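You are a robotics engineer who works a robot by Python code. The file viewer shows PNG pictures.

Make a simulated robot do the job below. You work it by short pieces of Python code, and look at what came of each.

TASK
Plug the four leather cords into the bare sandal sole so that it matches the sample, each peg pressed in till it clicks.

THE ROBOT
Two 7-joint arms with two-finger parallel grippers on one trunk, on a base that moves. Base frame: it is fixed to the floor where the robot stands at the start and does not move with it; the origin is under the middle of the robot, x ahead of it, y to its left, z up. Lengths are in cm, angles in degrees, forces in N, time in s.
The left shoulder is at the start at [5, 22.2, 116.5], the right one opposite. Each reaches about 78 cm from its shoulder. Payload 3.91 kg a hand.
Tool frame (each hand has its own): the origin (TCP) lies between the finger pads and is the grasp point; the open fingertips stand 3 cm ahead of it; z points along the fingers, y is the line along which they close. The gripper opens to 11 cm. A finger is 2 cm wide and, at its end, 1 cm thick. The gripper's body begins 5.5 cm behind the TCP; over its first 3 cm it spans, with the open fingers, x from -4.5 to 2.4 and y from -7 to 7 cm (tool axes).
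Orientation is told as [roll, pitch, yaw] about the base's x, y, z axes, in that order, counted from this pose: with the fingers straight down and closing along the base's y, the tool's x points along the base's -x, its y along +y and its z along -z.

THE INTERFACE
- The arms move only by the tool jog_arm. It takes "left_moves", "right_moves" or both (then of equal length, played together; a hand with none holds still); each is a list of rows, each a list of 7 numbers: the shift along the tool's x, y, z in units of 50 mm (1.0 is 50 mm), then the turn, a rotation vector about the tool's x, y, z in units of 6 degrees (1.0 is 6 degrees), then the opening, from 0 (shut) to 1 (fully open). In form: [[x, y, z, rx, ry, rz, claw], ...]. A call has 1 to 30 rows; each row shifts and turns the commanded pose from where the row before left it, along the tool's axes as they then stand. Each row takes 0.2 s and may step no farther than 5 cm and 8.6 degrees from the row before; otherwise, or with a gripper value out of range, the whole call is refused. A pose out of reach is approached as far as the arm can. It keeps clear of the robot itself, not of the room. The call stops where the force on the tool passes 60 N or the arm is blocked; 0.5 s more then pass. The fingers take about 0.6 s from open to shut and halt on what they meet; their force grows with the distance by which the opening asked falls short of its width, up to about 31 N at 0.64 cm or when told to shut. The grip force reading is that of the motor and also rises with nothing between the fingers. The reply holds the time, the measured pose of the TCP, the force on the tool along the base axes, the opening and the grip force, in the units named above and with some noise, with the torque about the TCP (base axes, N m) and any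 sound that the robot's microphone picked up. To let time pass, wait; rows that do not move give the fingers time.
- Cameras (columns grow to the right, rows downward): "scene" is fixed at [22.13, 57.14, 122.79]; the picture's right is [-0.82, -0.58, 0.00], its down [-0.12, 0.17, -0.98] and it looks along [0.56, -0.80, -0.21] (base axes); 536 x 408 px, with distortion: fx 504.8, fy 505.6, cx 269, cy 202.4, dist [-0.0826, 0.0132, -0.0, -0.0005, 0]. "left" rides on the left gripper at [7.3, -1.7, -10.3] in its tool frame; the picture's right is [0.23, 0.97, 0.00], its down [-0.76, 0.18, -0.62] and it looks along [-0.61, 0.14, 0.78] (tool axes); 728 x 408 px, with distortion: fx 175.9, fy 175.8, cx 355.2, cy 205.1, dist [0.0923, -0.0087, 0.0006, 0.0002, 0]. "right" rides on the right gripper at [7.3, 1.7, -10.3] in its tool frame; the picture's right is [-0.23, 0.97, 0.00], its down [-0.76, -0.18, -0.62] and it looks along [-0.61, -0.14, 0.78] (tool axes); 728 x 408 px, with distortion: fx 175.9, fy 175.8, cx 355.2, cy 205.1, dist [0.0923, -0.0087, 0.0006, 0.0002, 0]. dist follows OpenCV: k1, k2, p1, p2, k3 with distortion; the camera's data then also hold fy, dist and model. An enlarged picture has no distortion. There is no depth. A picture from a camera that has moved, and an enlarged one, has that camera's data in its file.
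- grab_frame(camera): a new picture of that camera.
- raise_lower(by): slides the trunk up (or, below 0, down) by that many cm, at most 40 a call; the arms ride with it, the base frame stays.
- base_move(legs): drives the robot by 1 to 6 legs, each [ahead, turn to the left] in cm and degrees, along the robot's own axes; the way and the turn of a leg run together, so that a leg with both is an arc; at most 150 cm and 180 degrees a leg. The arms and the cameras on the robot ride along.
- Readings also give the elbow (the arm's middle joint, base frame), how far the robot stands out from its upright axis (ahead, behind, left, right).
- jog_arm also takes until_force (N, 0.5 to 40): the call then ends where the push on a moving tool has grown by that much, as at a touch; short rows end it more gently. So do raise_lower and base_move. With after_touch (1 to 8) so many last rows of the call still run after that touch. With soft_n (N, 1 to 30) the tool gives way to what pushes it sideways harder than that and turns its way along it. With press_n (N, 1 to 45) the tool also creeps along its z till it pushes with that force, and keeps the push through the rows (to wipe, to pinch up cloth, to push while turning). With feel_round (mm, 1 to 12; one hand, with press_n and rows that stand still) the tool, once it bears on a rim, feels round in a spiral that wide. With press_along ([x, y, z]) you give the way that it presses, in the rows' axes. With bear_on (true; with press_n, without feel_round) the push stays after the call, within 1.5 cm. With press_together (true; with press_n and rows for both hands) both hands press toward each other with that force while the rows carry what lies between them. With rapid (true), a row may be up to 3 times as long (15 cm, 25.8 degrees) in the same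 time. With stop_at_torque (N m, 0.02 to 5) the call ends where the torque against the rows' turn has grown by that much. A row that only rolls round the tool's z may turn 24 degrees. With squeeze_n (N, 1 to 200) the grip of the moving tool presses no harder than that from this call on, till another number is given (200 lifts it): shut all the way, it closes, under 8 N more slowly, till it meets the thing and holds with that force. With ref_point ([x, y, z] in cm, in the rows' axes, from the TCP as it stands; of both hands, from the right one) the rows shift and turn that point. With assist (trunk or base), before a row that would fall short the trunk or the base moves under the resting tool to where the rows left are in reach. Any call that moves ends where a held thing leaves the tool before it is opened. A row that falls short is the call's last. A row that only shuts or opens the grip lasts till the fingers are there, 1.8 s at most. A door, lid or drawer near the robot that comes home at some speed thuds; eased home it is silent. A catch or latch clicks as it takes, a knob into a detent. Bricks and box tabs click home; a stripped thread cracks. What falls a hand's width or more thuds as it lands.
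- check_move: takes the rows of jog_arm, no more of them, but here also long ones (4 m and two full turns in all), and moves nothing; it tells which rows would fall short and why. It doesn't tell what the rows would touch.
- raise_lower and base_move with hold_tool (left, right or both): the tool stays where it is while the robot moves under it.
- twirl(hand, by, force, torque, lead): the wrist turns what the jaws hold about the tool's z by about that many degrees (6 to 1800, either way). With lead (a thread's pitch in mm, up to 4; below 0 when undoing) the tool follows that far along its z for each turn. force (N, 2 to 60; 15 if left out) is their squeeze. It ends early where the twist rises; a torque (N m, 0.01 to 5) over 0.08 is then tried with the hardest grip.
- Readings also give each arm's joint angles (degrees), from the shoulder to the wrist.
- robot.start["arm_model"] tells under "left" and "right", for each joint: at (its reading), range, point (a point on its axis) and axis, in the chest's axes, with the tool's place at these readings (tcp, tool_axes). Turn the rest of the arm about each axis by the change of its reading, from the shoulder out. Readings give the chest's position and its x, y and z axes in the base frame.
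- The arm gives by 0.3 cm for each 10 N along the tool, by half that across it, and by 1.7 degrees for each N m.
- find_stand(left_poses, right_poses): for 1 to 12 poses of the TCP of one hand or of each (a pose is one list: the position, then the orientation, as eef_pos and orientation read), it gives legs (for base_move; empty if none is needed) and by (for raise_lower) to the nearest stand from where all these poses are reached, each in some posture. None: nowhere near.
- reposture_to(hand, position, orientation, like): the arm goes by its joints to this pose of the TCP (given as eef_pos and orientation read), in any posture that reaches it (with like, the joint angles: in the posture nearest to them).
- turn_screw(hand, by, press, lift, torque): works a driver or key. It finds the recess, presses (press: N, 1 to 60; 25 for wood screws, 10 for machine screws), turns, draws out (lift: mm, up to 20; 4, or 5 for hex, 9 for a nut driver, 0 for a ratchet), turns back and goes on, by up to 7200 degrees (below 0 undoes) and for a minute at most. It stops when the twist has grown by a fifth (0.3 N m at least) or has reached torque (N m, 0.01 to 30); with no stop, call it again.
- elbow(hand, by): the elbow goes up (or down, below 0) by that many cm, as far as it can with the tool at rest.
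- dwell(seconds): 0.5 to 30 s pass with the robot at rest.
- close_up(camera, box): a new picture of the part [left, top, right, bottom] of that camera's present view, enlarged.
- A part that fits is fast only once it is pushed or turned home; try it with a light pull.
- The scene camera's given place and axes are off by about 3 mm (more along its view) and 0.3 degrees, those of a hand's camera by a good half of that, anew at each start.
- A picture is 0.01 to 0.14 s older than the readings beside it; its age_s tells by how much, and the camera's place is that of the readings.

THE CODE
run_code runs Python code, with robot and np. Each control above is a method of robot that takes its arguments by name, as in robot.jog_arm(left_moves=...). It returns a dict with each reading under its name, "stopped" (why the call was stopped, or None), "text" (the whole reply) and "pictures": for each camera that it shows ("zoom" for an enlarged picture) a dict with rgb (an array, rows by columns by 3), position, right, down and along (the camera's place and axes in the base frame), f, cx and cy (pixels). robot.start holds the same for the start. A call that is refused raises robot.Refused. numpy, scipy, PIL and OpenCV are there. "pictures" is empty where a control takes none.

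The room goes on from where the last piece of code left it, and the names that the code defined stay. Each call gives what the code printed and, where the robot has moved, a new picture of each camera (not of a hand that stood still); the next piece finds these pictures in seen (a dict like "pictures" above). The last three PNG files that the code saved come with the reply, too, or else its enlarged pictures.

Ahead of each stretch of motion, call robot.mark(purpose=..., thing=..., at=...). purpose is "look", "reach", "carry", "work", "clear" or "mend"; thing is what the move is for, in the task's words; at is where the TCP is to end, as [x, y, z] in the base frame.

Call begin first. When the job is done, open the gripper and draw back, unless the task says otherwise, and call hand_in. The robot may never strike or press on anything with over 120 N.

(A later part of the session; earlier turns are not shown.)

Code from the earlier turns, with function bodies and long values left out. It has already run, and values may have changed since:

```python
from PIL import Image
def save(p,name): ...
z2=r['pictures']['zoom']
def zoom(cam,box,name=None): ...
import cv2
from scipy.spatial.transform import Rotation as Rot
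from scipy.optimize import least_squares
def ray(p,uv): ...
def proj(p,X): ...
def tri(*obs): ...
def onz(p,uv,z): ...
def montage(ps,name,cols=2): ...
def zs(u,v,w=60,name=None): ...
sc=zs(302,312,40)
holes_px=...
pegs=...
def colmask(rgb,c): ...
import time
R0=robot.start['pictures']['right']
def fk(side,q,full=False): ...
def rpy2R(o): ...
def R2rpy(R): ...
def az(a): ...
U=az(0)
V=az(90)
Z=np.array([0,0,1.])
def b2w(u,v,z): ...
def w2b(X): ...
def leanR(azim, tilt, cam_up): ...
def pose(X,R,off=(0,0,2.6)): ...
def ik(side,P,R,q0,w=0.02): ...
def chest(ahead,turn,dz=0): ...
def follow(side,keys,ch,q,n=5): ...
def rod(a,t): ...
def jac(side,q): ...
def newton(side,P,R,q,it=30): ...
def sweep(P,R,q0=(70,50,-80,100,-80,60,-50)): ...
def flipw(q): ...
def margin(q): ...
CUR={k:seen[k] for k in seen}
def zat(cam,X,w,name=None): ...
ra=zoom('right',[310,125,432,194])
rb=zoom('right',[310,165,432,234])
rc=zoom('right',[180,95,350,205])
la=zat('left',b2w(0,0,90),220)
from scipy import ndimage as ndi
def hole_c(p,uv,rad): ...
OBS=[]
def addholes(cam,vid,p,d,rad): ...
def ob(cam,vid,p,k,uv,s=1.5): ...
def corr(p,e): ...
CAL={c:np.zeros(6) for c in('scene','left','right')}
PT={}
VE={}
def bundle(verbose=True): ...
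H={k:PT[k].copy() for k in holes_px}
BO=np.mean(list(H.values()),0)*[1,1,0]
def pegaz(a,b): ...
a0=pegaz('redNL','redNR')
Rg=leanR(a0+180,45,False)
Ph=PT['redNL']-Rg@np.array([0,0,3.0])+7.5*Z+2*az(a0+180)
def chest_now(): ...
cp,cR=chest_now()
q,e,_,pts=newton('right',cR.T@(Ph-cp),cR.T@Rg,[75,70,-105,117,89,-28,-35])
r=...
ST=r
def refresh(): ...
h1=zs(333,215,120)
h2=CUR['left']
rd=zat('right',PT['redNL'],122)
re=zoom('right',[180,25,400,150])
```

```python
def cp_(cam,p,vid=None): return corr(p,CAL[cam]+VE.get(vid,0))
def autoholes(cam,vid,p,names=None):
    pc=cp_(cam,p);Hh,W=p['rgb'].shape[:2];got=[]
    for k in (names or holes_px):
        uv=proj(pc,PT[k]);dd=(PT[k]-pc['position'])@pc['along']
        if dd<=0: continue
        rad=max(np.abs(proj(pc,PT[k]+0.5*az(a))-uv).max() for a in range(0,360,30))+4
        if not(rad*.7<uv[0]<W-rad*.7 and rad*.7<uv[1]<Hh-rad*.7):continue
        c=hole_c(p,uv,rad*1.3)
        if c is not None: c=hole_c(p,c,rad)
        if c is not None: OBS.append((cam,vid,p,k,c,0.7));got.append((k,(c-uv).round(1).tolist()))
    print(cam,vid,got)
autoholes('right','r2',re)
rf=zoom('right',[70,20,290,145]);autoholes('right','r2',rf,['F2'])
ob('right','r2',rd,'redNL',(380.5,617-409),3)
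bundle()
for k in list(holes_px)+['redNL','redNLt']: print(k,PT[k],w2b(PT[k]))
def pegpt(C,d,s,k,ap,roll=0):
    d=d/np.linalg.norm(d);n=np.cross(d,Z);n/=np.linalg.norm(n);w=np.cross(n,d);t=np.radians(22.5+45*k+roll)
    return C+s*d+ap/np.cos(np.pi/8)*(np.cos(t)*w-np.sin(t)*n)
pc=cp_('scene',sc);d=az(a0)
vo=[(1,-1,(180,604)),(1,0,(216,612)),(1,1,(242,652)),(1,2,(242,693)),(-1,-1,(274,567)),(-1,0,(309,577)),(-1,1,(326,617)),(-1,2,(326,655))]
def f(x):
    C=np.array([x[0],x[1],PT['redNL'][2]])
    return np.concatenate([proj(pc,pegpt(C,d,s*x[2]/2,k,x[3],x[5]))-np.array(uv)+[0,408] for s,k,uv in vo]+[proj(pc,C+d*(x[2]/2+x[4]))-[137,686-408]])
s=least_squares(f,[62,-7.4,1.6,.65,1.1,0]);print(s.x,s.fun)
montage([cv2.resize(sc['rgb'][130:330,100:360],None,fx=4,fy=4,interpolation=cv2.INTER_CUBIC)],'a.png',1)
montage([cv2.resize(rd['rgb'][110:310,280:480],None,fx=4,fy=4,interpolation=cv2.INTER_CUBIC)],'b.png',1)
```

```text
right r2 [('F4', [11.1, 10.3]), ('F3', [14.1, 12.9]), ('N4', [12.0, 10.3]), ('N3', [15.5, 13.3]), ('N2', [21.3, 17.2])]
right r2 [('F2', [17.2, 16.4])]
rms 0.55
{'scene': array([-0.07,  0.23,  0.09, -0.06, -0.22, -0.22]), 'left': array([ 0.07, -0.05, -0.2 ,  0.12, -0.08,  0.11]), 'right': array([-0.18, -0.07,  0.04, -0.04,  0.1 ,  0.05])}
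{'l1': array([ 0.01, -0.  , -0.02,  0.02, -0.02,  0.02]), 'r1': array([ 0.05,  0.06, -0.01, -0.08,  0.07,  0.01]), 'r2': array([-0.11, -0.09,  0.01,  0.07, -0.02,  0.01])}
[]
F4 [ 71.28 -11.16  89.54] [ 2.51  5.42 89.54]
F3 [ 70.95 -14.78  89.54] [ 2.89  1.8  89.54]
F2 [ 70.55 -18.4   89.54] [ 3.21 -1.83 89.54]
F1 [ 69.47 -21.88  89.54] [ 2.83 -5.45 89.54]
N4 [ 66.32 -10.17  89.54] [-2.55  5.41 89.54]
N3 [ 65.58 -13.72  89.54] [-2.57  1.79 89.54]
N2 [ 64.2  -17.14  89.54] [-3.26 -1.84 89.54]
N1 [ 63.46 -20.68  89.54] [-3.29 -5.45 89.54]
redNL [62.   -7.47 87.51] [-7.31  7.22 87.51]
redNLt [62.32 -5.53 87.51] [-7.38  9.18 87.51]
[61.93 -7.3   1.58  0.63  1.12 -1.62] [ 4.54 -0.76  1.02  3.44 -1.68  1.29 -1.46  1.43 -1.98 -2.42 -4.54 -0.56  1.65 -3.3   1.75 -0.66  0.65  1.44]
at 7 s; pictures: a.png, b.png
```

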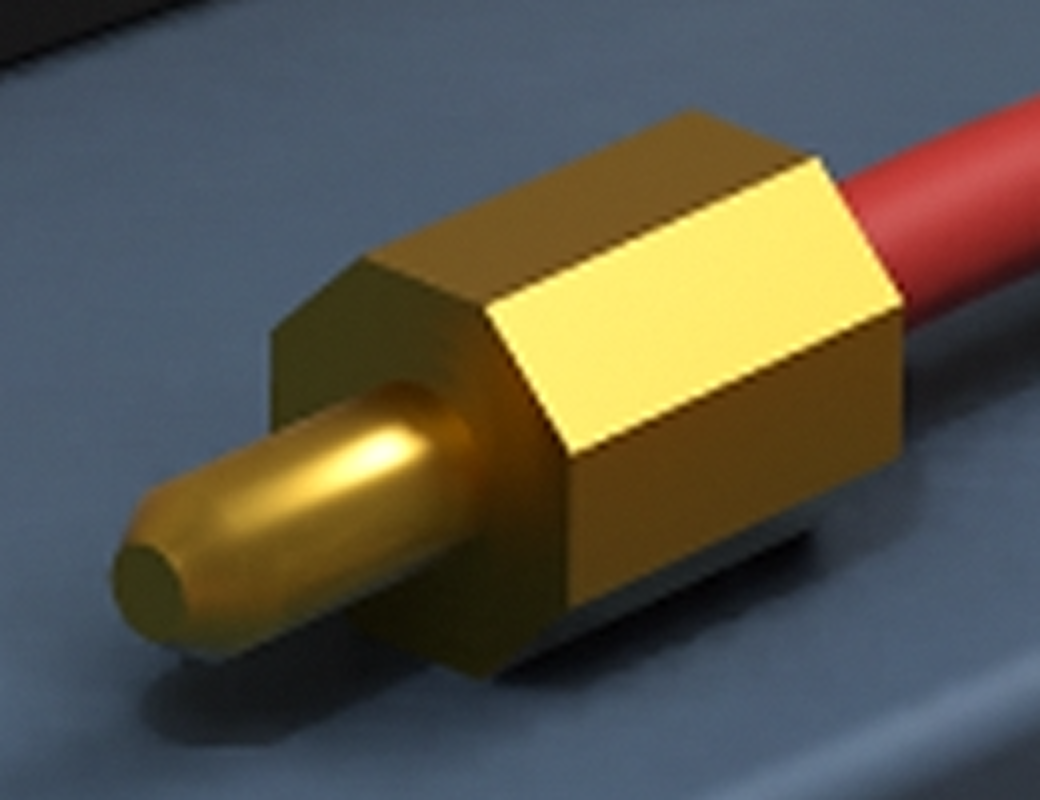

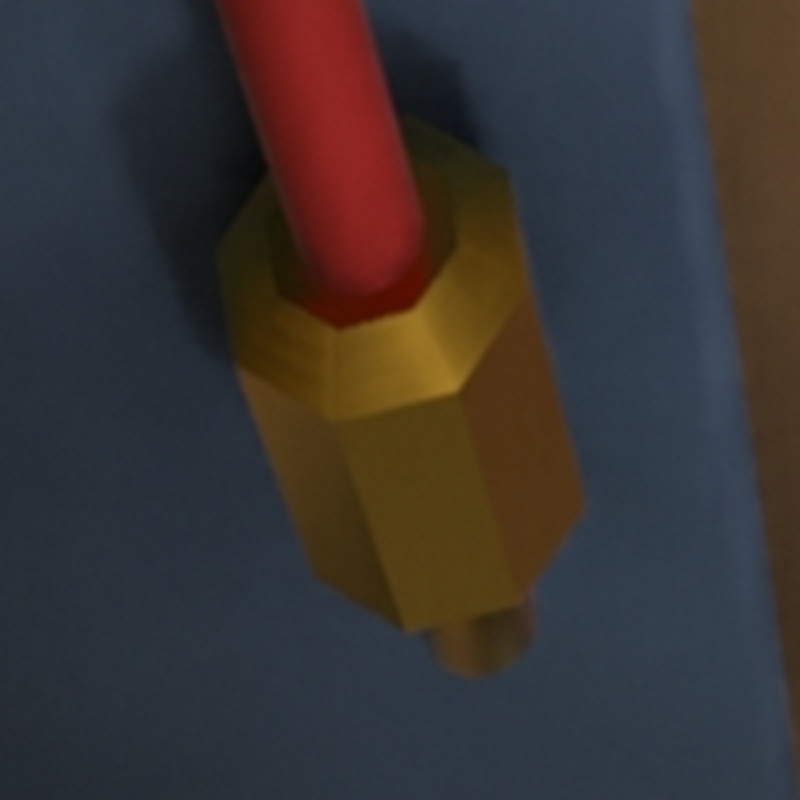

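```python
from scipy.interpolate import PchipInterpolator
from scipy.spatial.transform import Slerp
TIP=np.array([0,0,3.0])
CMD=[Ph.copy(),Rg.copy(),11.0]
def meas(r=None):
    r=r or ST;return np.array(r['right_eef_pos'],float),rpy2R(r['right_orientation'])
def plan(wps,off=TIP,v=2.5,w=7.0,nmin=2):
    # wps: list of (place of the tool point off, R, opening cm); an eased path through them
    P=[CMD[0]+CMD[1]@off]+[np.array(a[0],float) for a in wps];Rs=[CMD[1]]+[a[1] for a in wps];G=[CMD[2]]+[a[2] for a in wps]
    T=[0]
    for i in range(len(wps)):
        T.append(T[-1]+max(np.linalg.norm(P[i+1]-P[i])/v,np.degrees(Rot.from_matrix(Rs[i+1]@Rs[i].T).magnitude())/w,0.05))
    T=np.array(T);n=max(nmin,int(np.ceil(T[-1]+1)))
    st=np.ones(n)
    if n>2: st[0]=st[-1]=0.5
    ts=np.minimum(np.cumsum(st)/st.sum()*T[-1],T[-1])
    pp=PchipInterpolator(T,np.array(P))(ts);rr=Slerp(T,Rot.from_matrix(np.array(Rs)))(ts).as_matrix();gg=np.interp(ts,T,G)
    return [(p-R@off,R,g) for p,R,g in zip(pp,rr,gg)]
def torows(path):
    p0,R0=CMD[0],CMD[1];rows=[]
    for p,R,g in path:
        rows.append([float(x) for x in np.r_[R0.T@(p-p0)/5,np.degrees(Rot.from_matrix(R0.T@R).as_rotvec())/6,np.clip(g/11,0,1)]]);p0,R0=p,R
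    return rows
def report(r):
    p,R=meas(r)
    skip=('left_','trunk','robot x','stands','chest','right_eef','right_orient','right_elbow')
    print(' | '.join(l for l in r['text'].split('\n') if not l.startswith(skip)))
    print('tip(bench)',w2b(p+R@TIP),'off cmd',p-CMD[0],np.degrees(Rot.from_matrix(R@CMD[1].T).as_rotvec()),'chest z',r['chest position'][2],'stopped',r['stopped'])
def run(path,quiet=False,**kw):
    global ST
    for i in range(0,len(path),30):
        part=path[i:i+30];r=robot.jog_arm(right_moves=torows(part),**kw);ST=r
        if r['stopped'] or 'press_n' in kw or 'soft_n' in kw:
            CMD[0]=meas(r)[0];CMD[2]=part[-1][2]
            CMD[1]=part[-1][1] if Rot.from_matrix(meas(r)[1]@part[-1][1].T).magnitude()<0.02 else meas(r)[1]
            if r['stopped']:break
        else: CMD[:]=[part[-1][0].copy(),part[-1][1].copy(),part[-1][2]]
    if not quiet: report(r)
    for c,p in r['pictures'].items(): CUR[c]=p
    return r
def check(path):
    st=max(1,int(np.ceil(len(path)/30)));pa=path[::-1][::st][::-1]
    print(robot.check_move(right_moves=torows(pa))['text'])
def mark(purpose,thing,path): robot.mark(purpose=purpose,thing=thing,at=[round(float(x),2) for x in path[-1][0]])
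GOFF=np.array([0.06,0,3.08])
Cp=np.array([61.99,-7.42,87.51])
path=plan([(Cp+3.5*Z+0.7*az(a0+180),Rg,2.6),(Cp+0.5*Z,Rg,2.3)],off=GOFF,v=1.3)
check(path);mark('reach','the near red cord, left peg',path);r=run(path)
za=zat('right',Cp,122);zb_=zat('scene',Cp+Z*.5,45)
montage([za,zb_],'a.png')
```

```text
every row is in reach
t: 9.4 | right_ft_force: [-0.1, 0.3, 0.0] | right_moment: [-0.02, -0.02, 0.03] | right_gripper_width: 2.32 | right_grasp_force: 0.0 | right_joint angles: [66.4, 73.0, -102.1, 113.3, 107.5, -23.5, -52.0] | right joints allow a turn about the tool's z of: [260.0, -120.0]
tip(bench) [-7.29  7.27 88.09] off cmd [ 0.05  0.01 -0.02] [0.13 0.19 0.03] chest z 122.62 stopped None
at 9 s; pictures: scene, right, a.png
```

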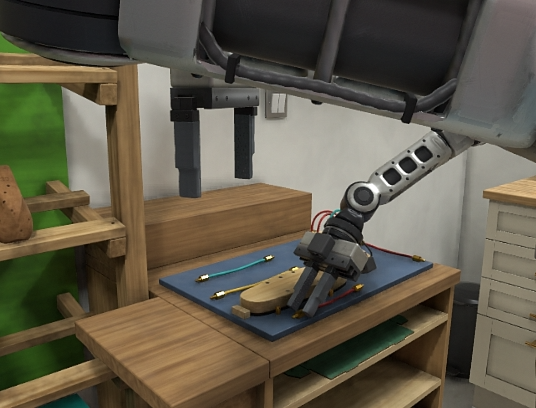

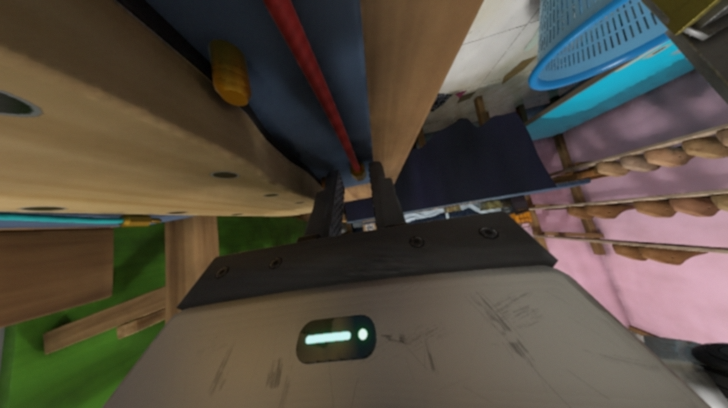

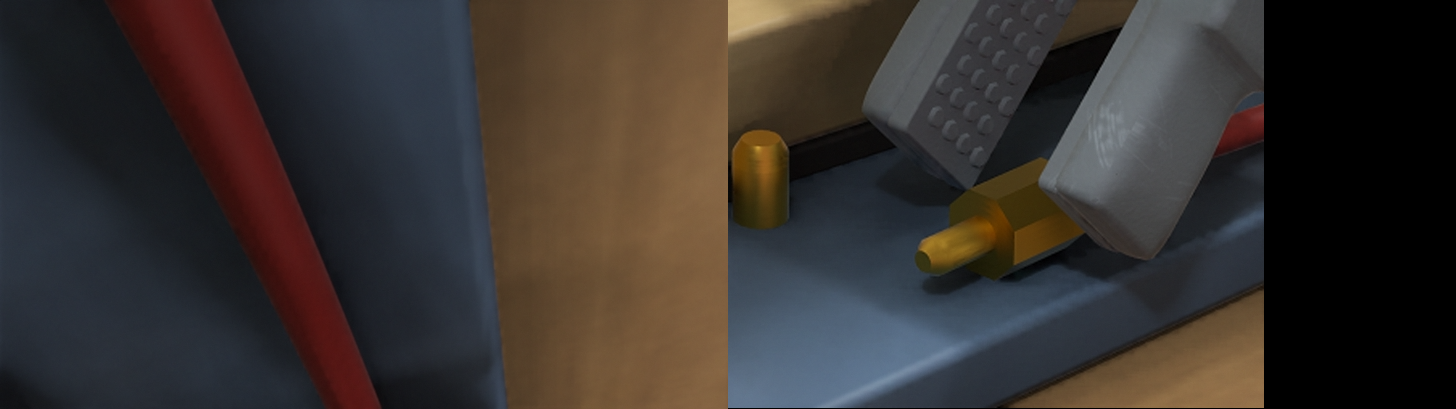

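```python
print(list(r['pictures']))
def line(im,pc,A,B,col):
    a=proj(pc,A);b=proj(pc,B)
    if np.abs(np.r_[a,b]).max()<1e4: cv2.line(im,tuple(int(round(x*16)) for x in a),tuple(int(round(x*16)) for x in b),col,1,cv2.LINE_AA,4)
def up(p,k=2,c=None,size=(364,300)):
    q=dict(p);Hh,W=p['rgb'].shape[:2];c=(W/2,Hh/2) if c is None else c
    x0=int(np.clip(c[0]-size[0]/2,0,W-size[0]));y0=int(np.clip(c[1]-size[1]/2,0,Hh-size[1]))
    q['rgb']=cv2.resize(p['rgb'][y0:y0+size[1],x0:x0+size[0]],None,fx=k,fy=k,interpolation=cv2.INTER_CUBIC)
    q['f']=p['f']*k;q['cx']=(p['cx']-x0+.5)*k-.5;q['cy']=(p['cy']-y0+.5)*k-.5
    return q
def drawfingers(im,pc,P,R,g,col=(0,255,0)):
    for s in(1,-1):
        c=[P+R@np.array([x,s*g/2,z]) for x,z in((1,1),(1,3),(-1,3),(-1,1))]
        for i in range(3): line(im,pc,c[i],c[i+1],col)
def pegverts(C,d,n):
    d=d/np.linalg.norm(d);n=n-d*(n@d);n=n/np.linalg.norm(n);w=np.cross(n,d);t=np.radians(22.5+45*np.arange(8))
    ring=0.65/np.cos(np.pi/8)*(np.outer(np.cos(t),w)+np.outer(np.sin(t),n))
    return C+0.79*d+ring,C-0.79*d+ring,C+1.9*d+ring*0.21
def drawpeg(im,pc,C,d,n,col=(0,255,255)):
    a,b,t=pegverts(C,d,n)
    for i in range(8):
        line(im,pc,a[i],a[i-1],col);line(im,pc,b[i],b[i-1],col);line(im,pc,t[i],t[i-1],col)
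    line(im,pc,C-1.0*d,C+1.9*d,(255,255,255))
def bright(im,g=0.7): return (255*(im/255.)**g).astype(np.uint8)
def views(X,cams=('right','scene'),k=2,size=(364,300)):
    out=[]
    for c in cams:
        CUR[c]=robot.grab_frame(camera=c)['pictures'][c]
        z=zat(c,X,{'right':122,'left':122,'scene':70}[c]);z=up(z,k,proj(cp_(c,z),X),size);z['cam']=c;out.append(z)
    return out
vs=views(Cp+.3*Z);ims=[]
for z in vs:
    im=bright(z['rgb']);pc=cp_(z['cam'],z);drawfingers(im,pc,*meas(),ST['right_gripper_width']);drawpeg(im,pc,Cp,az(a0),U);ims.append(im)
montage(ims,'a.png')
```

```text
[]
at 9 s; pictures: a.png
```

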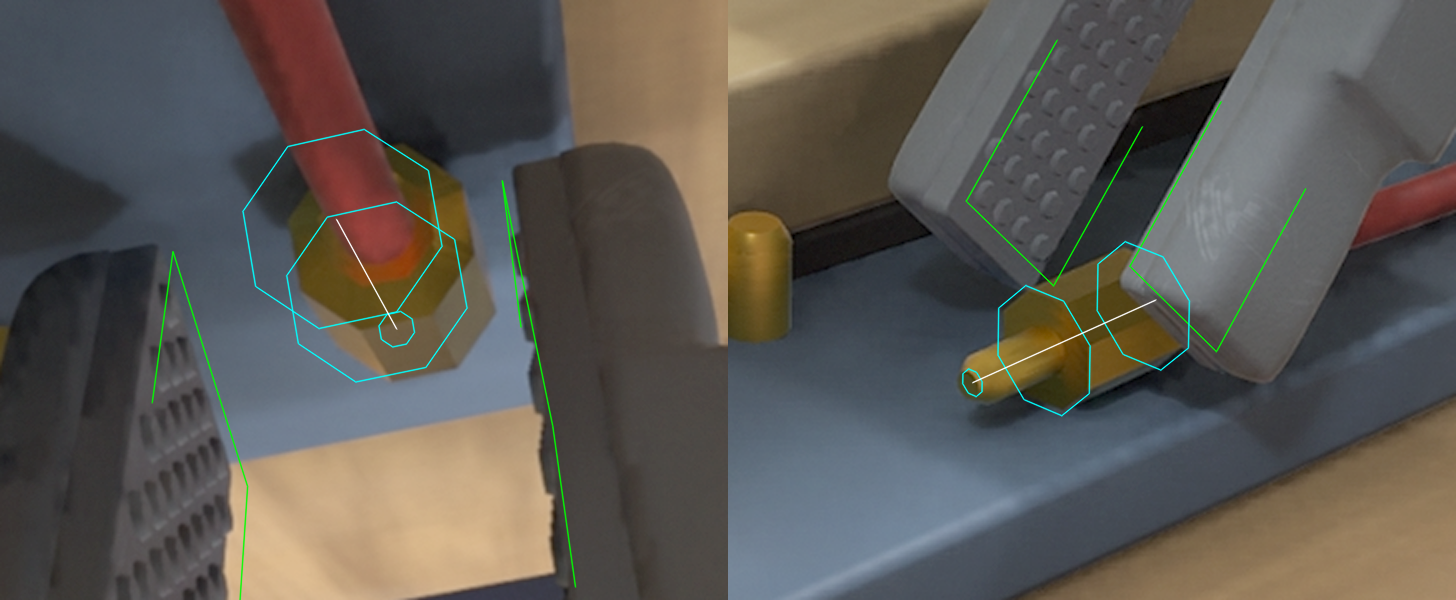

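```python
pc=cp_('scene',sc);d=az(a0)
cv=lambda a:np.array([100+(a[0]+.5)/4-.5,130+(a[1]+.5)/4-.5])
vo=[(1,-1,(365,257)),(1,0,(487,308)),(1,1,(572,455)),(1,2,(570,607)),(1,3,(485,680)),(1,-2,(272,335)),(-1,-1,(695,108)),(-1,0,(818,160)),(-1,1,(903,305)),(-1,2,(901,457))]
def f(x):
    C=np.array([x[0],x[1],PT['redNL'][2]])
    return np.concatenate([proj(pc,pegpt(C,d,s*x[2]/2,k,x[3],x[5]))-cv(uv) for s,k,uv in vo]+[proj(pc,C+d*(x[2]/2+x[4]))-cv((150,595))])
s=least_squares(f,[62,-7.4,1.6,.65,1.1,0]);print(s.x.round(3).tolist(),s.fun)
Cs=np.array([s.x[0],s.x[1],PT['redNL'][2]]);apo=s.x[3];Lh=s.x[2]
pr=cp_('right',vs[0])
print([proj(pr,pegpt(Cs,d,-Lh/2,k,apo)).round(0) for k in range(8)])
o,dd=ray(pr,(382,238));X=Cs-d*Lh/2;t=(X-o)@dd;print('hand true - reported (across ray), bench',w2b(BO+X-(o+t*dd)),t)
z3=zoom('right',[130,130,350,254]);z4=zoom('right',[0,70,250,225])
ims=[]
for z in (z3,z4):
    im=bright(z['rgb'])
    for k in holes_px:
        u,v=proj(cp_('right',z),PT[k]);cv2.circle(im,(int(u),int(v)),3,(0,255,0),1)
    ims.append(im)
montage(ims,'a.png')
```

```text
[61.95, -7.376, 1.502, 0.603, 1.213, -0.381] [-0.52  0.3  -0.14 -0.02  0.27 -0.42  0.3   0.39 -0.71  0.41  0.8  -0.67 -0.15  0.92 -0.06  0.03  0.25 -0.41  0.18 -0.05 -0.21 -0.46]
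[array([400., 307.]), array([442., 246.]), array([430., 176.]), array([370., 138.]), array([300., 154.]), array([258., 214.]), array([270., 283.]), array([329., 322.])]
hand true - reported (across ray), bench [ 0.2  -0.04 -0.09] 14.805862160282421
at 9 s; pictures: a.png
```

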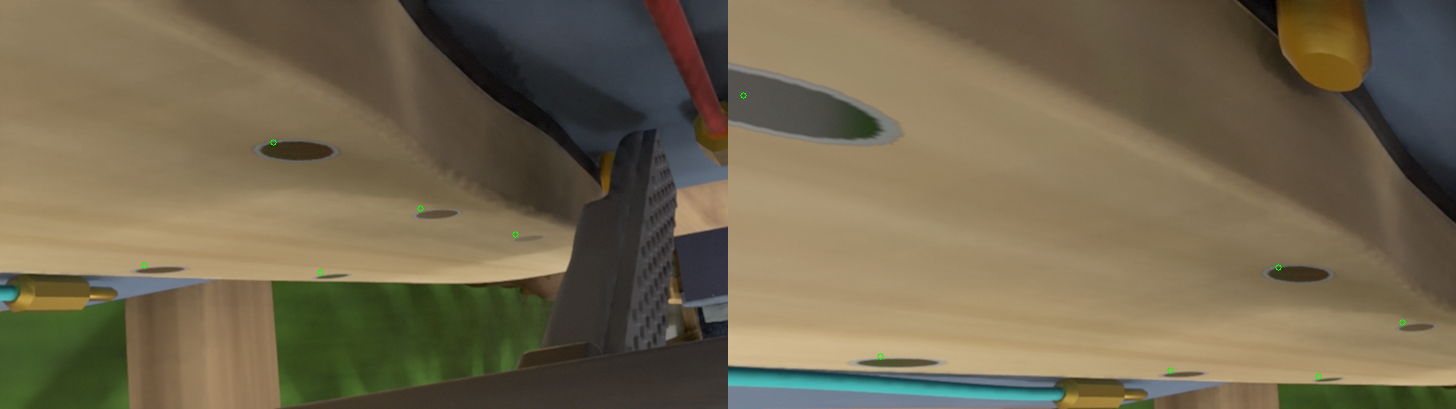

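```python
def pegverts(C,d,n):
    d=d/np.linalg.norm(d);n=n-d*(n@d);n=n/np.linalg.norm(n);w=np.cross(n,d);t=np.radians(22.5+45*np.arange(8))
    ring=0.65*(np.outer(np.cos(t),w)+np.outer(np.sin(t),n))
    return C+0.75*d+ring,C-0.75*d+ring,C+1.95*d+ring*0.23
GOFF=np.array([0.08,0,3.10])
T=Cs-0.23*U
path=plan([(T+0.3*Z,Rg,2.3),(T-0.2*Z,Rg,2.3)],off=GOFF,v=0.1)
mark('reach','the near red cord, left peg',path);r=run(path,until_force=2.0)
def show(X,peg=None,cams=('right','scene'),dh=np.zeros(3),name='a.png',fing=True,k=2,size=(364,300)):
    global vs
    vs=views(X,cams,k,size);ims=[]
    for z in vs:
        im=bright(z['rgb']);pc=cp_(z['cam'],z)
        if z['cam']=='right': pc['position']=pc['position']+dh
        P,R=meas()
        if fing: drawfingers(im,pc,P+dh,R,ST['right_gripper_width'])
        if peg: drawpeg(im,pc,*peg)
        ims.append(im)
    montage(ims,name)
show(Cs,(Cs,az(a0),U),dh=0.2*U-0.09*Z)
```

```text
t: 11.4 | right_ft_force: [0.2, 0.6, 0.6] | right_moment: [0.04, -0.03, -0.04] | right_gripper_width: 2.32 | right_grasp_force: 0.1 | right_joint angles: [66.0, 73.0, -102.3, 113.5, 106.8, -22.9, -51.7] | right joints allow a turn about the tool's z of: [260.0, -120.0] | stopped in row 7 (right hand): the force on the tool changed by as much as was asked; the commanded pose now lies on the row's line, as far along as the tool got
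tip(bench) [-7.5   7.16 87.88] off cmd [0. 0. 0.] [ 0.12  0.12 -0.04] chest z 122.61 stopped stopped in row 7 (right hand): the force on the tool changed by as much as was asked; the commanded pose now lies on the row's line, as far along as the tool got
at 11 s; pictures: scene, a.png
```

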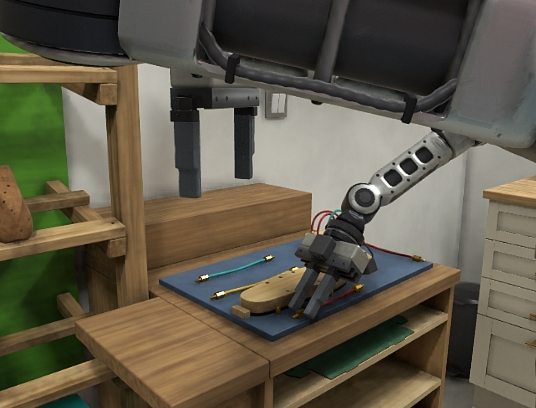

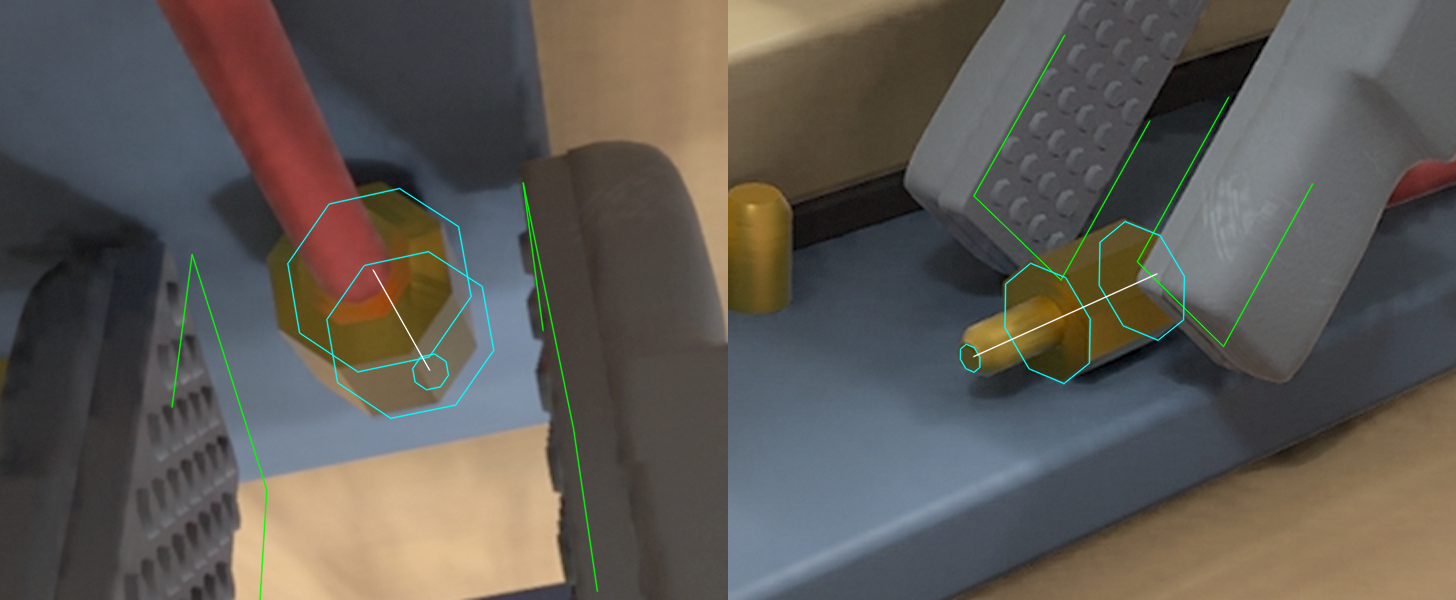

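```python
path=[(CMD[0]-0.04*Z,CMD[1],1.6),(CMD[0]-0.04*Z,CMD[1],0.0)]
mark('reach','the near red cord, left peg',path);r=run(path)
g=robot.grab_frame(camera='right');print(g.keys(),g['text'][:300])
show(Cs,(Cs,az(a0),U),dh=0.1*U-0.09*Z,fing=False)
for s_,p in ((robot.start,R0),(ST,CUR['right'])):
    P,R=meas(s_);print(R.T@(p['position']-P),(R.T@np.column_stack([p['right'],p['down'],p['along']])).T.round(4).tolist())
```

```text
t: 12.2 | right_ft_force: [0.0, -1.4, 2.9] | right_moment: [0.05, 0.01, -0.04] | right_gripper_width: 1.12 | right_grasp_force: 30.1 | right_joint angles: [65.8, 73.0, -102.2, 113.4, 107.1, -22.7, -52.1] | right joints allow a turn about the tool's z of: [260.0, -120.0]
tip(bench) [-7.5   7.17 87.88] off cmd [0.   0.   0.03] [ 0.31  0.02 -0.01] chest z 122.62 stopped None
dict_keys(['stopped', 'text', 'taken', 'pictures']) taken
[  7.36   1.66 -10.25] [[-0.2272, 0.9738, -0.0024], [-0.7607, -0.1791, -0.6239], [-0.608, -0.14, 0.7815]]
[  7.41   1.78 -10.23] [[-0.2281, 0.9736, 0.001], [-0.7612, -0.1778, -0.6236], [-0.607, -0.1429, 0.7818]]
at 12 s; pictures: scene, right, a.png
```

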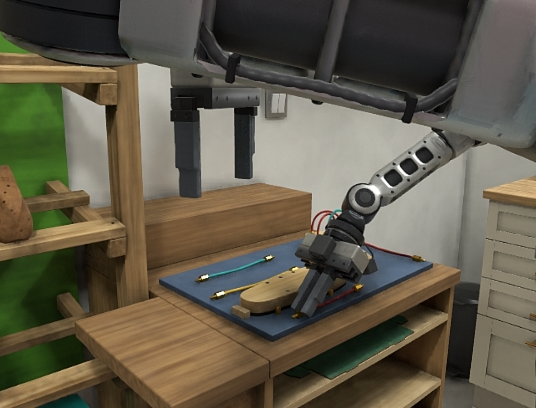

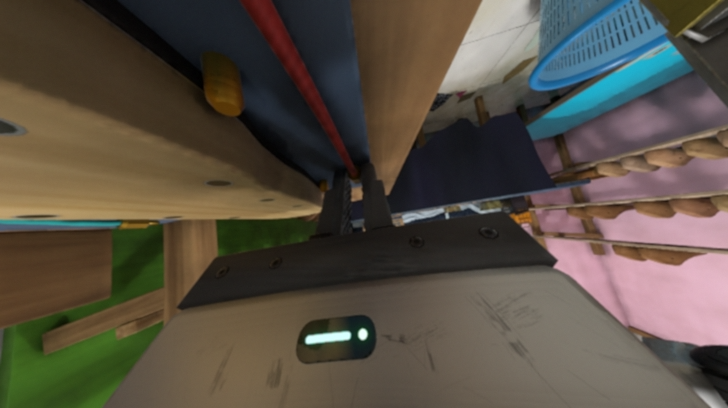

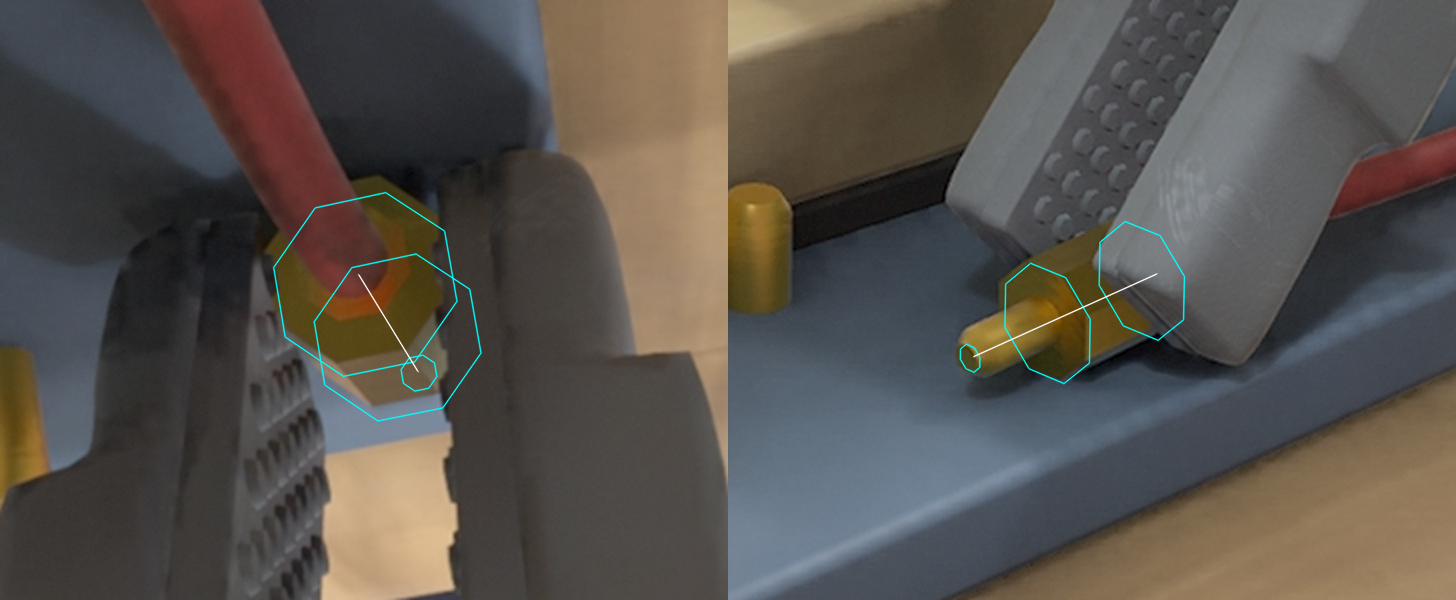

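```python
P,R=meas();print('peg in tool',R.T@(Cs-(P+0.15*U-0.09*Z)))
GOFF=np.array([0.15,0,3.2])
Rf=leanR(88,45,True)
path=plan([(Cs+1.8*Z-0.5*V,leanR(a0+180,37,False),0),(b2w(-5.5,3,92.3),leanR(270,0,False),0),(b2w(-1.0,-0.8,92.8),Rf,0)],off=GOFF,v=1.5)
check(path);mark('carry','the near red cord, first peg',path);r=run(path)
refresh()
za=zat('scene',b2w(-2,-3,91),110);zb_=zat('left',b2w(-2,-3,91),220);zc=zat('right',b2w(-2,-3,91),300)
montage([za,zb_,zc],'a.png')
```

```text
peg in tool [0.11 0.03 3.29]
every row is in reach
t: 15.5 | right_ft_force: [-0.2, -0.7, -0.4] | right_moment: [0.06, -0.01, 0.01] | right_gripper_width: 1.12 | right_grasp_force: 31.3 | right_joint angles: [90.0, 27.5, -117.6, 84.1, 86.9, -107.1, -7.7] | right joints allow a turn about the tool's z of: [180.0, -160.0]
tip(bench) [-1.23 -0.42 92.76] off cmd [-0.21  0.18 -0.08] [-0.02 -0.07  0.17] chest z 122.47 stopped None
at 16 s; pictures: scene, right, a.png
```

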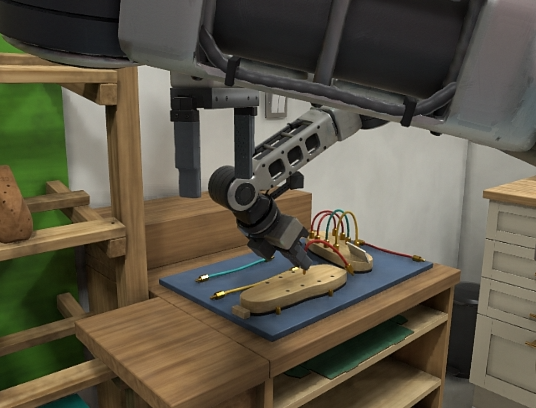

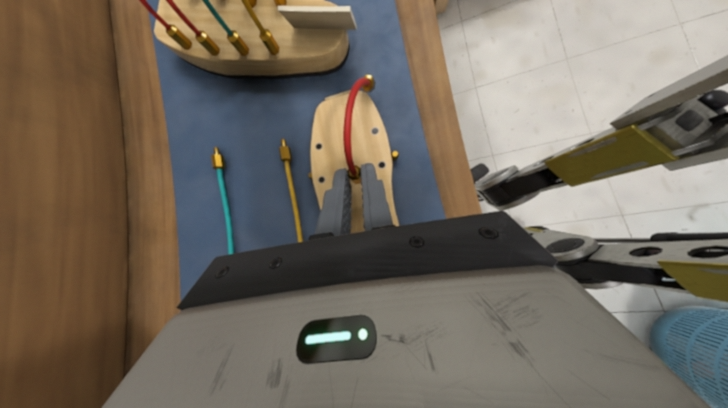

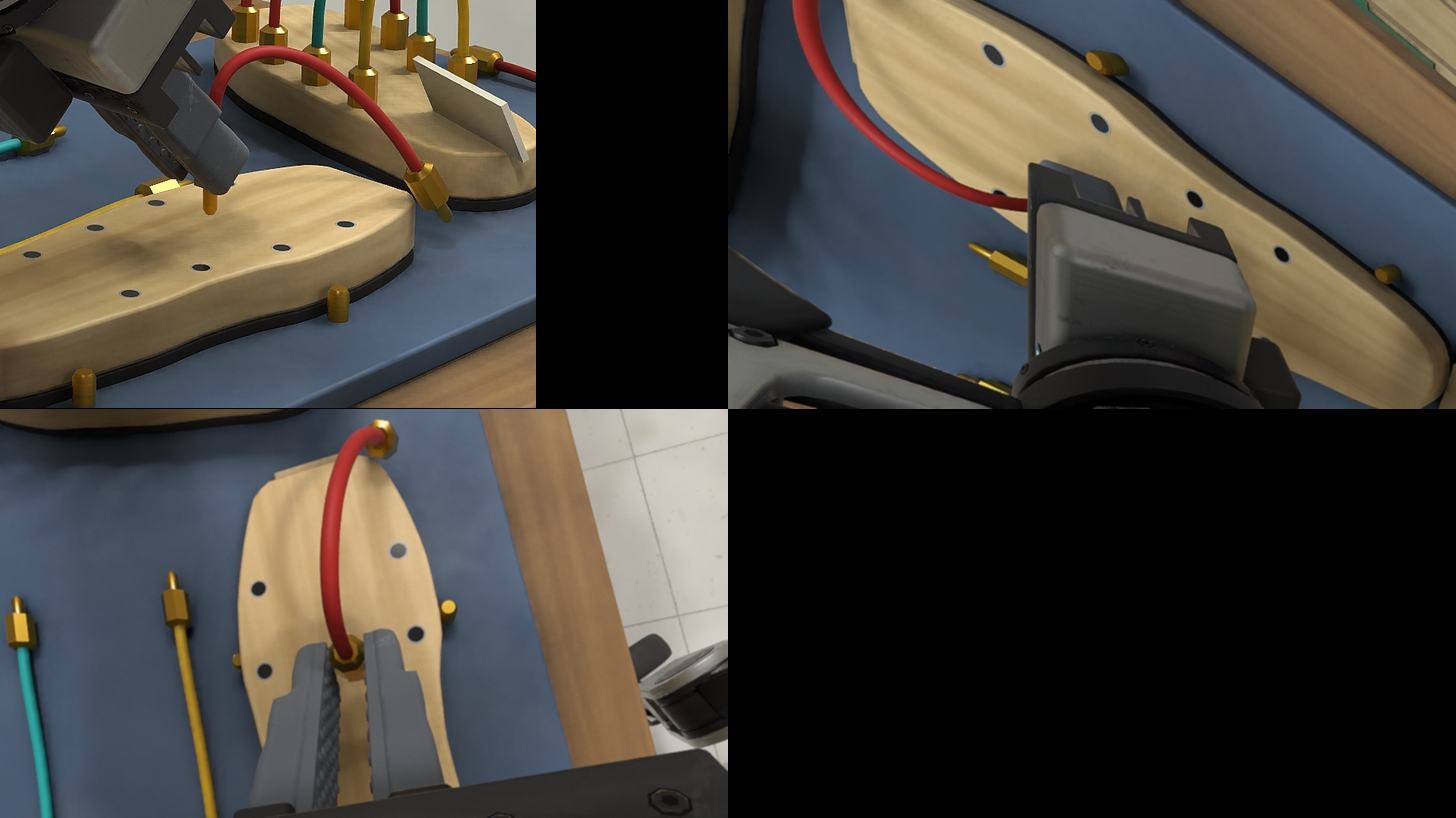

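```python
def findholes(pc,p,names=None):
    Hh,W=p['rgb'].shape[:2];out=[]
    for k in (names or holes_px):
        if (PT[k]-pc['position'])@pc['along']<=0: continue
        uv=proj(pc,PT[k]);rad=max(np.abs(proj(pc,PT[k]+0.5*az(a))-uv).max() for a in range(0,360,30))+4
        if not(rad*.7<uv[0]<W-rad*.7 and rad*.7<uv[1]<Hh-rad*.7):continue
        c=hole_c(p,uv,rad*1.4)
        if c is not None: c=hole_c(p,c,rad*0.85)
        if c is not None: out.append((p,k,c))
    return out
EV={'right':np.zeros(6),'scene':np.zeros(6),'left':np.zeros(6)}
def pnp(names=None,cam='right',extra=()):
    CUR[cam]=robot.grab_frame(camera=cam)['pictures'][cam];obs=list(extra)
    for k in (names or holes_px):
        z=zat(cam,PT[k],{'scene':80}.get(cam,130));obs+=findholes(cp_(cam,z),z,[k])
    def f(e): return np.concatenate([(proj(corr(p,CAL[cam]+e),PT[k])-c)/1.0 for p,k,c in obs]+[e/[.2,.2,.2,.25,.25,.25]])
    s=least_squares(f,np.zeros(6),loss='soft_l1',f_scale=2);EV[cam]=s.x;p=CUR[cam]
    C=np.column_stack([p['right'],p['down'],p['along']])
    print('pnp',cam,'shift(bench)',w2b(BO+C@s.x[:3]),'rot',s.x[3:],[(o[1],r.round(1).tolist()) for o,r in zip(obs,s.fun[:-6].reshape(-1,2))])
    return obs
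def cv_(z): return corr(z,CAL[z['cam']]+EV[z['cam']])
o3=pnp(['F1','F2','N1','N2']);o4=pnp(['F1','F2','F3','F4','N1','N2','N3','N4'],'scene')
P,R=meas();Cg=P+R@GOFF
va=views(Cg)
X=tri((cp_('scene',za),(426,186)),(cp_('right',zc),(382,439-409)));print(X,w2b(X[0]))
vb=views(X[0])
montage([bright(v['rgb']) for v in va],'a.png');montage([bright(v['rgb']) for v in vb],'b.png')
```

```text
pnp right shift(bench) [ 0.22  0.16 -0.05] rot [-0.17 -0.07  0.04] [('F1', [0.3, 0.4]), ('F2', [-0.6, -0.3]), ('N1', [0.0, 0.2]), ('N2', [0.2, -0.2])]
pnp scene shift(bench) [-0.01  0.02  0.01] rot [-0.    0.01 -0.01] [('F2', [0.1, 0.1]), ('F3', [-0.2, 0.0]), ('F4', [0.1, -0.0]), ('N1', [-0.0, -0.0]), ('N2', [0.1, -0.0]), ('N3', [0.2, -0.0]), ('N4', [-0.3, 0.0])]
(array([ 62.12, -25.07,  90.19]), array([0.21, 0.21])) [ -3.75 -10.02  90.19]
at 16 s; pictures: a.png, b.png
```

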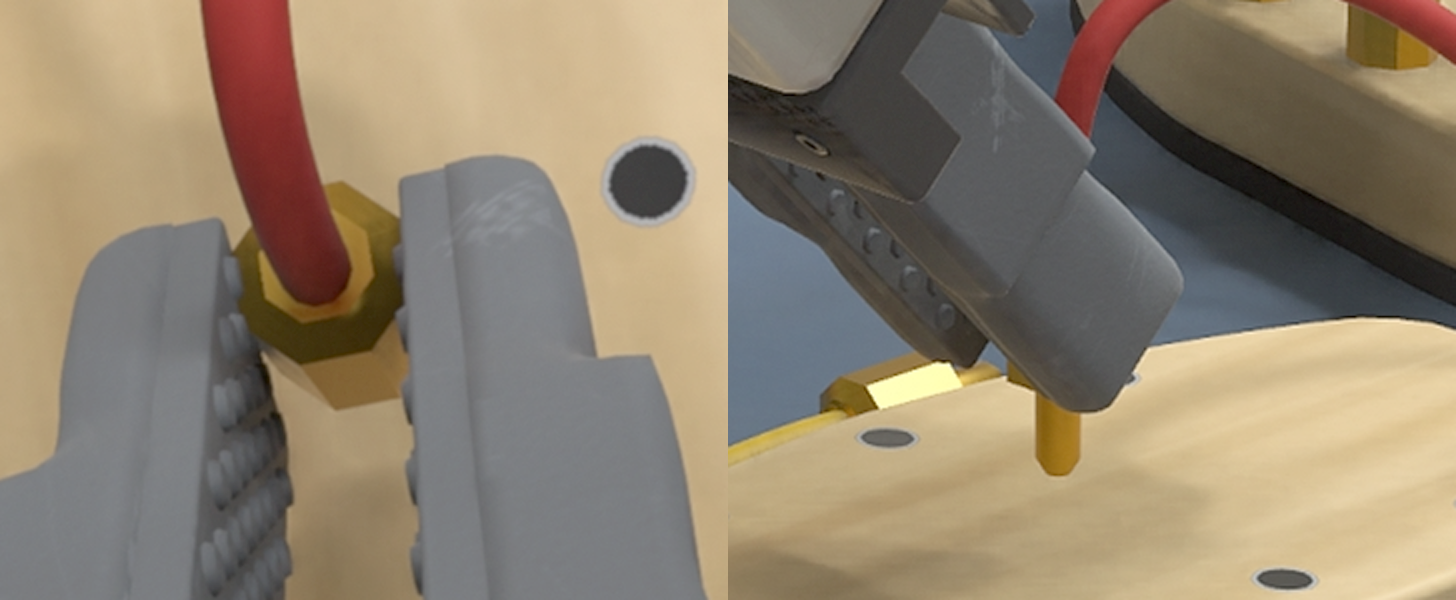

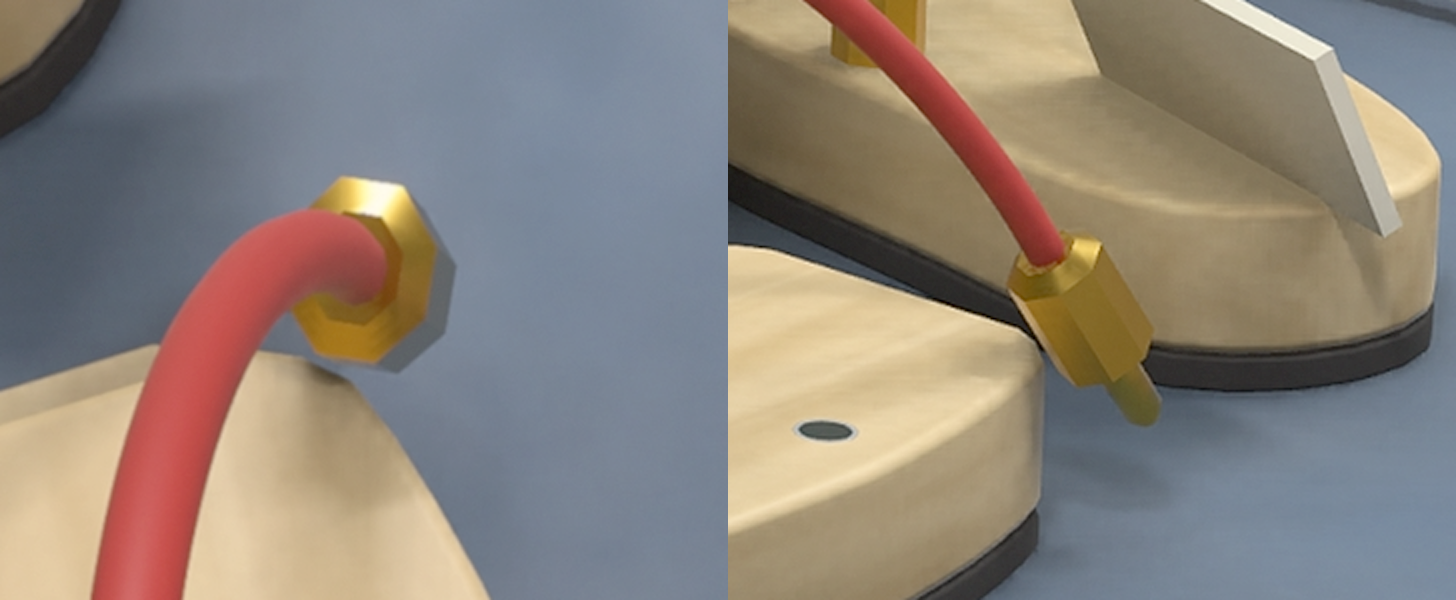

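```python
def fitpeg(feats,C0,d0,n0,sd=15,verbose=True):
    # feats: (corrected view, kind, uv); kind: number = place along the axis, 'a' = on the axis, 'r'/'f'/'c' = corner of rear/front/cap ring
    d0=d0/np.linalg.norm(d0)
    def un(x):
        Rr=rod(np.radians(x[3:]),1);return x[:3],Rr@d0,Rr@n0
    def f(x):
        C,d,n=un(x);a,b,t=pegverts(C,d,n);res=[]
        rings={'f':a,'r':b,'c':C-1.05*d+(b-(C-.75*d))*0.6}
        for pc,k,uv in feats:
            uv=np.array(uv,float)
            if k=='a':
                A=proj(pc,C);B=proj(pc,C+d);e=(B-A)/np.linalg.norm(B-A);res.append([e[0]*(uv-A)[1]-e[1]*(uv-A)[0],0])
            elif isinstance(k,str):
                e=np.array([proj(pc,X)-uv for X in rings[k]]);res.append(e[np.argmin((e**2).sum(1))])
            else: res.append(proj(pc,C+k*d)-uv)
        return np.r_[np.concatenate(res)/2,np.degrees(d-d0)/sd,x[3:]/200]
    best=min((least_squares(f,np.r_[C0,d0*ro],loss='soft_l1') for ro in (0,15,-15)),key=lambda s:s.cost)
    C,d,n=un(best.x);db=w2b(BO+d);n=n-d*(n@d);n/=np.linalg.norm(n)
    if verbose:
        h=np.cross(Z,d);h/=np.linalg.norm(h);ro=(np.degrees(np.arctan2(np.cross(h,n)@d,h@n))+22.5)%45-22.5
        print('peg centre',w2b(C),'tip',w2b(C+1.95*d),'dir',db,'azim %.1f from vertical %.1f roll %.1f'%(np.degrees(np.arctan2(db[1],db[0]))%360,np.degrees(np.arccos(-db[2])),ro),'res',(best.fun[:-6]*2).round(0))
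    return C,d,n
h,s_=cv_(va[0]),cv_(va[1])
Ch,dh_,nh=fitpeg([(h,'r',p) for p in((345,182),(401,222),(371,351),(300,362),(242,326),(235,257))]+[(h,-.75,(322,274)),(h,'f',(335,410)),(h,'f',(403,398)),(s_,1.95,(330,472)),(s_,'a',(330,405))],Cg,-Z,U)
print('in cmd tool frame',CMD[1].T@(Ch-CMD[0]),'in reported',R.T@(Ch-P))
h,s_=cv_(vb[0]),cv_(vb[1])
Cl,dl,nl=fitpeg([(h,'r',p) for p in((342,177),(402,185),(436,242),(425,318),(376,364),(320,353))]+[(h,-.75,(360,268)),(h,'f',(456,264)),(h,'f',(445,332)),(h,'f',(397,374)),(s_,1.95,(1151-728,421)),(s_,-1.05,(1047-728,255)),(s_,0,(1081-728,309))],X[0],az(250)*.6-Z*.8,U)
# planar cord model
def elastica(L,lam2,wr,th0=0,N=40,ztip=None):
    # lam2 = EI/peg weight; wr = cord weight per cm / peg weight
    ds=L/N
    def shape(th):
        x=np.cumsum(np.sin(th))*ds;z=np.cumsum(np.cos(th))*ds;return x,z
    def E(th):
        x,z=shape(th);k=np.diff(np.r_[th0,th]);w=np.ones(N);w[0]=2
        e=0.5*lam2*(w*k*k).sum()/ds+wr*ds*z.sum()+z[-1]+1.1*np.cos(th[-1])
        if ztip is not None: e+=20*min(0,z[-1]+3*np.cos(th[-1])-ztip)**2
        return e
    from scipy.optimize import minimize
    th=minimize(E,np.linspace(0.1,2.4,N),method='L-BFGS-B').x;x,z=shape(th)
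    return x[-1]+1.05*np.sin(th[-1]),z[-1]+1.05*np.cos(th[-1])+1.05,180-np.degrees(th[-1]),z.max()+1.05
dd=Cl-Ch;print('seen: out',np.linalg.norm(dd[:2]),'dz',dd[2],'azim',np.degrees(np.arctan2(dd@V,dd@U))%360)
for lam2 in (20,25,30,35): print(lam2,np.array(elastica(13.6,lam2,0.1)))
```

```text
peg centre [-0.79 -0.57 92.47] tip [-0.81 -0.57 90.52] dir [-0.01 -0.   -1.  ] azim 187.0 from vertical 0.5 roll 9.5 res [-1.  1.  1. -1. -0.  0. -0.  3.  1. -1. -3. -1.  0. -0.  2.  0. -2. -0. -0.  0.  0.  0.]
in cmd tool frame [-0.26 -0.2   3.27] in reported [-0.11 -0.44  3.3 ]
peg centre [ -3.59 -10.05  90.01] tip [ -3.91 -11.08  88.39] dir [-0.17 -0.53 -0.83] azim 252.4 from vertical 33.5 roll 7.7 res [-0.  1.  0.  1.  1.  3.  1. -1.  1. -3. -2. -1. -1.  3. -1.  1. -0. -0.  2. -2. -1.  0. -0. -5.  2.  2.]
seen: out 9.89002977743706 dz -2.4526966504049597 azim 253.574793596784
20 [ 6.92 -7.07  8.8   2.73]
25 [ 7.87 -6.1  13.61  2.96]
30 [ 8.71 -5.14 18.84  3.17]
35 [ 9.45 -4.16 24.37  3.39]
at 16 s; pictures: none, as the robot has not moved
```

```python
GH=CMD[1].T@(Ch-CMD[0])   # peg centre in the commanded tool frame, offsets included
def tiltR(azim,ang): return rod(np.cross(Z,az(azim)),np.radians(ang))
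path=plan([(b2w(-0.2,-0.8,94.6),tiltR(193,6)@Rf,0),(PT['F2']+5.7*Z+0.8*az(193),tiltR(193,12)@Rf,0)],off=GH,v=1.0)
check(path);mark('carry','the near red cord, first peg',path);r=run(path)
```

```text
every row is in reach
t: 17.7 | right_ft_force: [-0.3, 1.1, 0.9] | right_moment: [0.03, 0.02, -0.02] | right_gripper_width: 1.12 | right_grasp_force: 31.0 | right_joint angles: [97.6, 31.5, -122.4, 90.7, 82.5, -102.3, -1.7] | right joints allow a turn about the tool's z of: [170.0, -170.0]
tip(bench) [ 2.05 -2.01 95.42] off cmd [-0.13  0.02 -0.13] [ 0.19 -0.09  0.42] chest z 122.64 stopped None
at 18 s; pictures: scene, right
```

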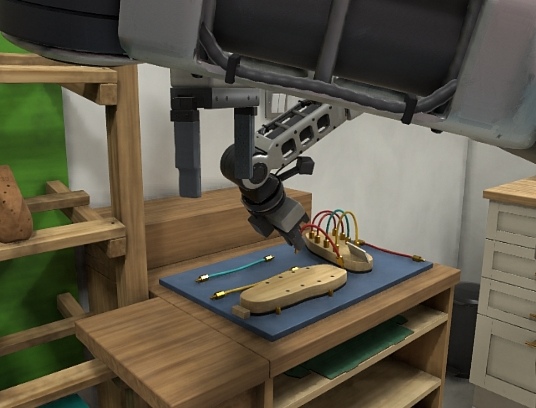

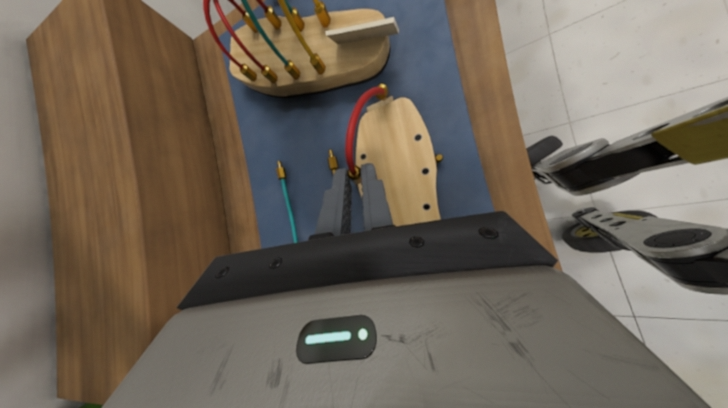

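```python
ims=[]
for i in range(2):
    refresh();za=zat('scene',b2w(0,-6,93),100);zc=zat('right',b2w(0,-7,93),260);ims+=[za,zc]
    if i==0: time.sleep(2)
montage(ims,'a.png')
```

```text
at 20 s; pictures: a.png
```

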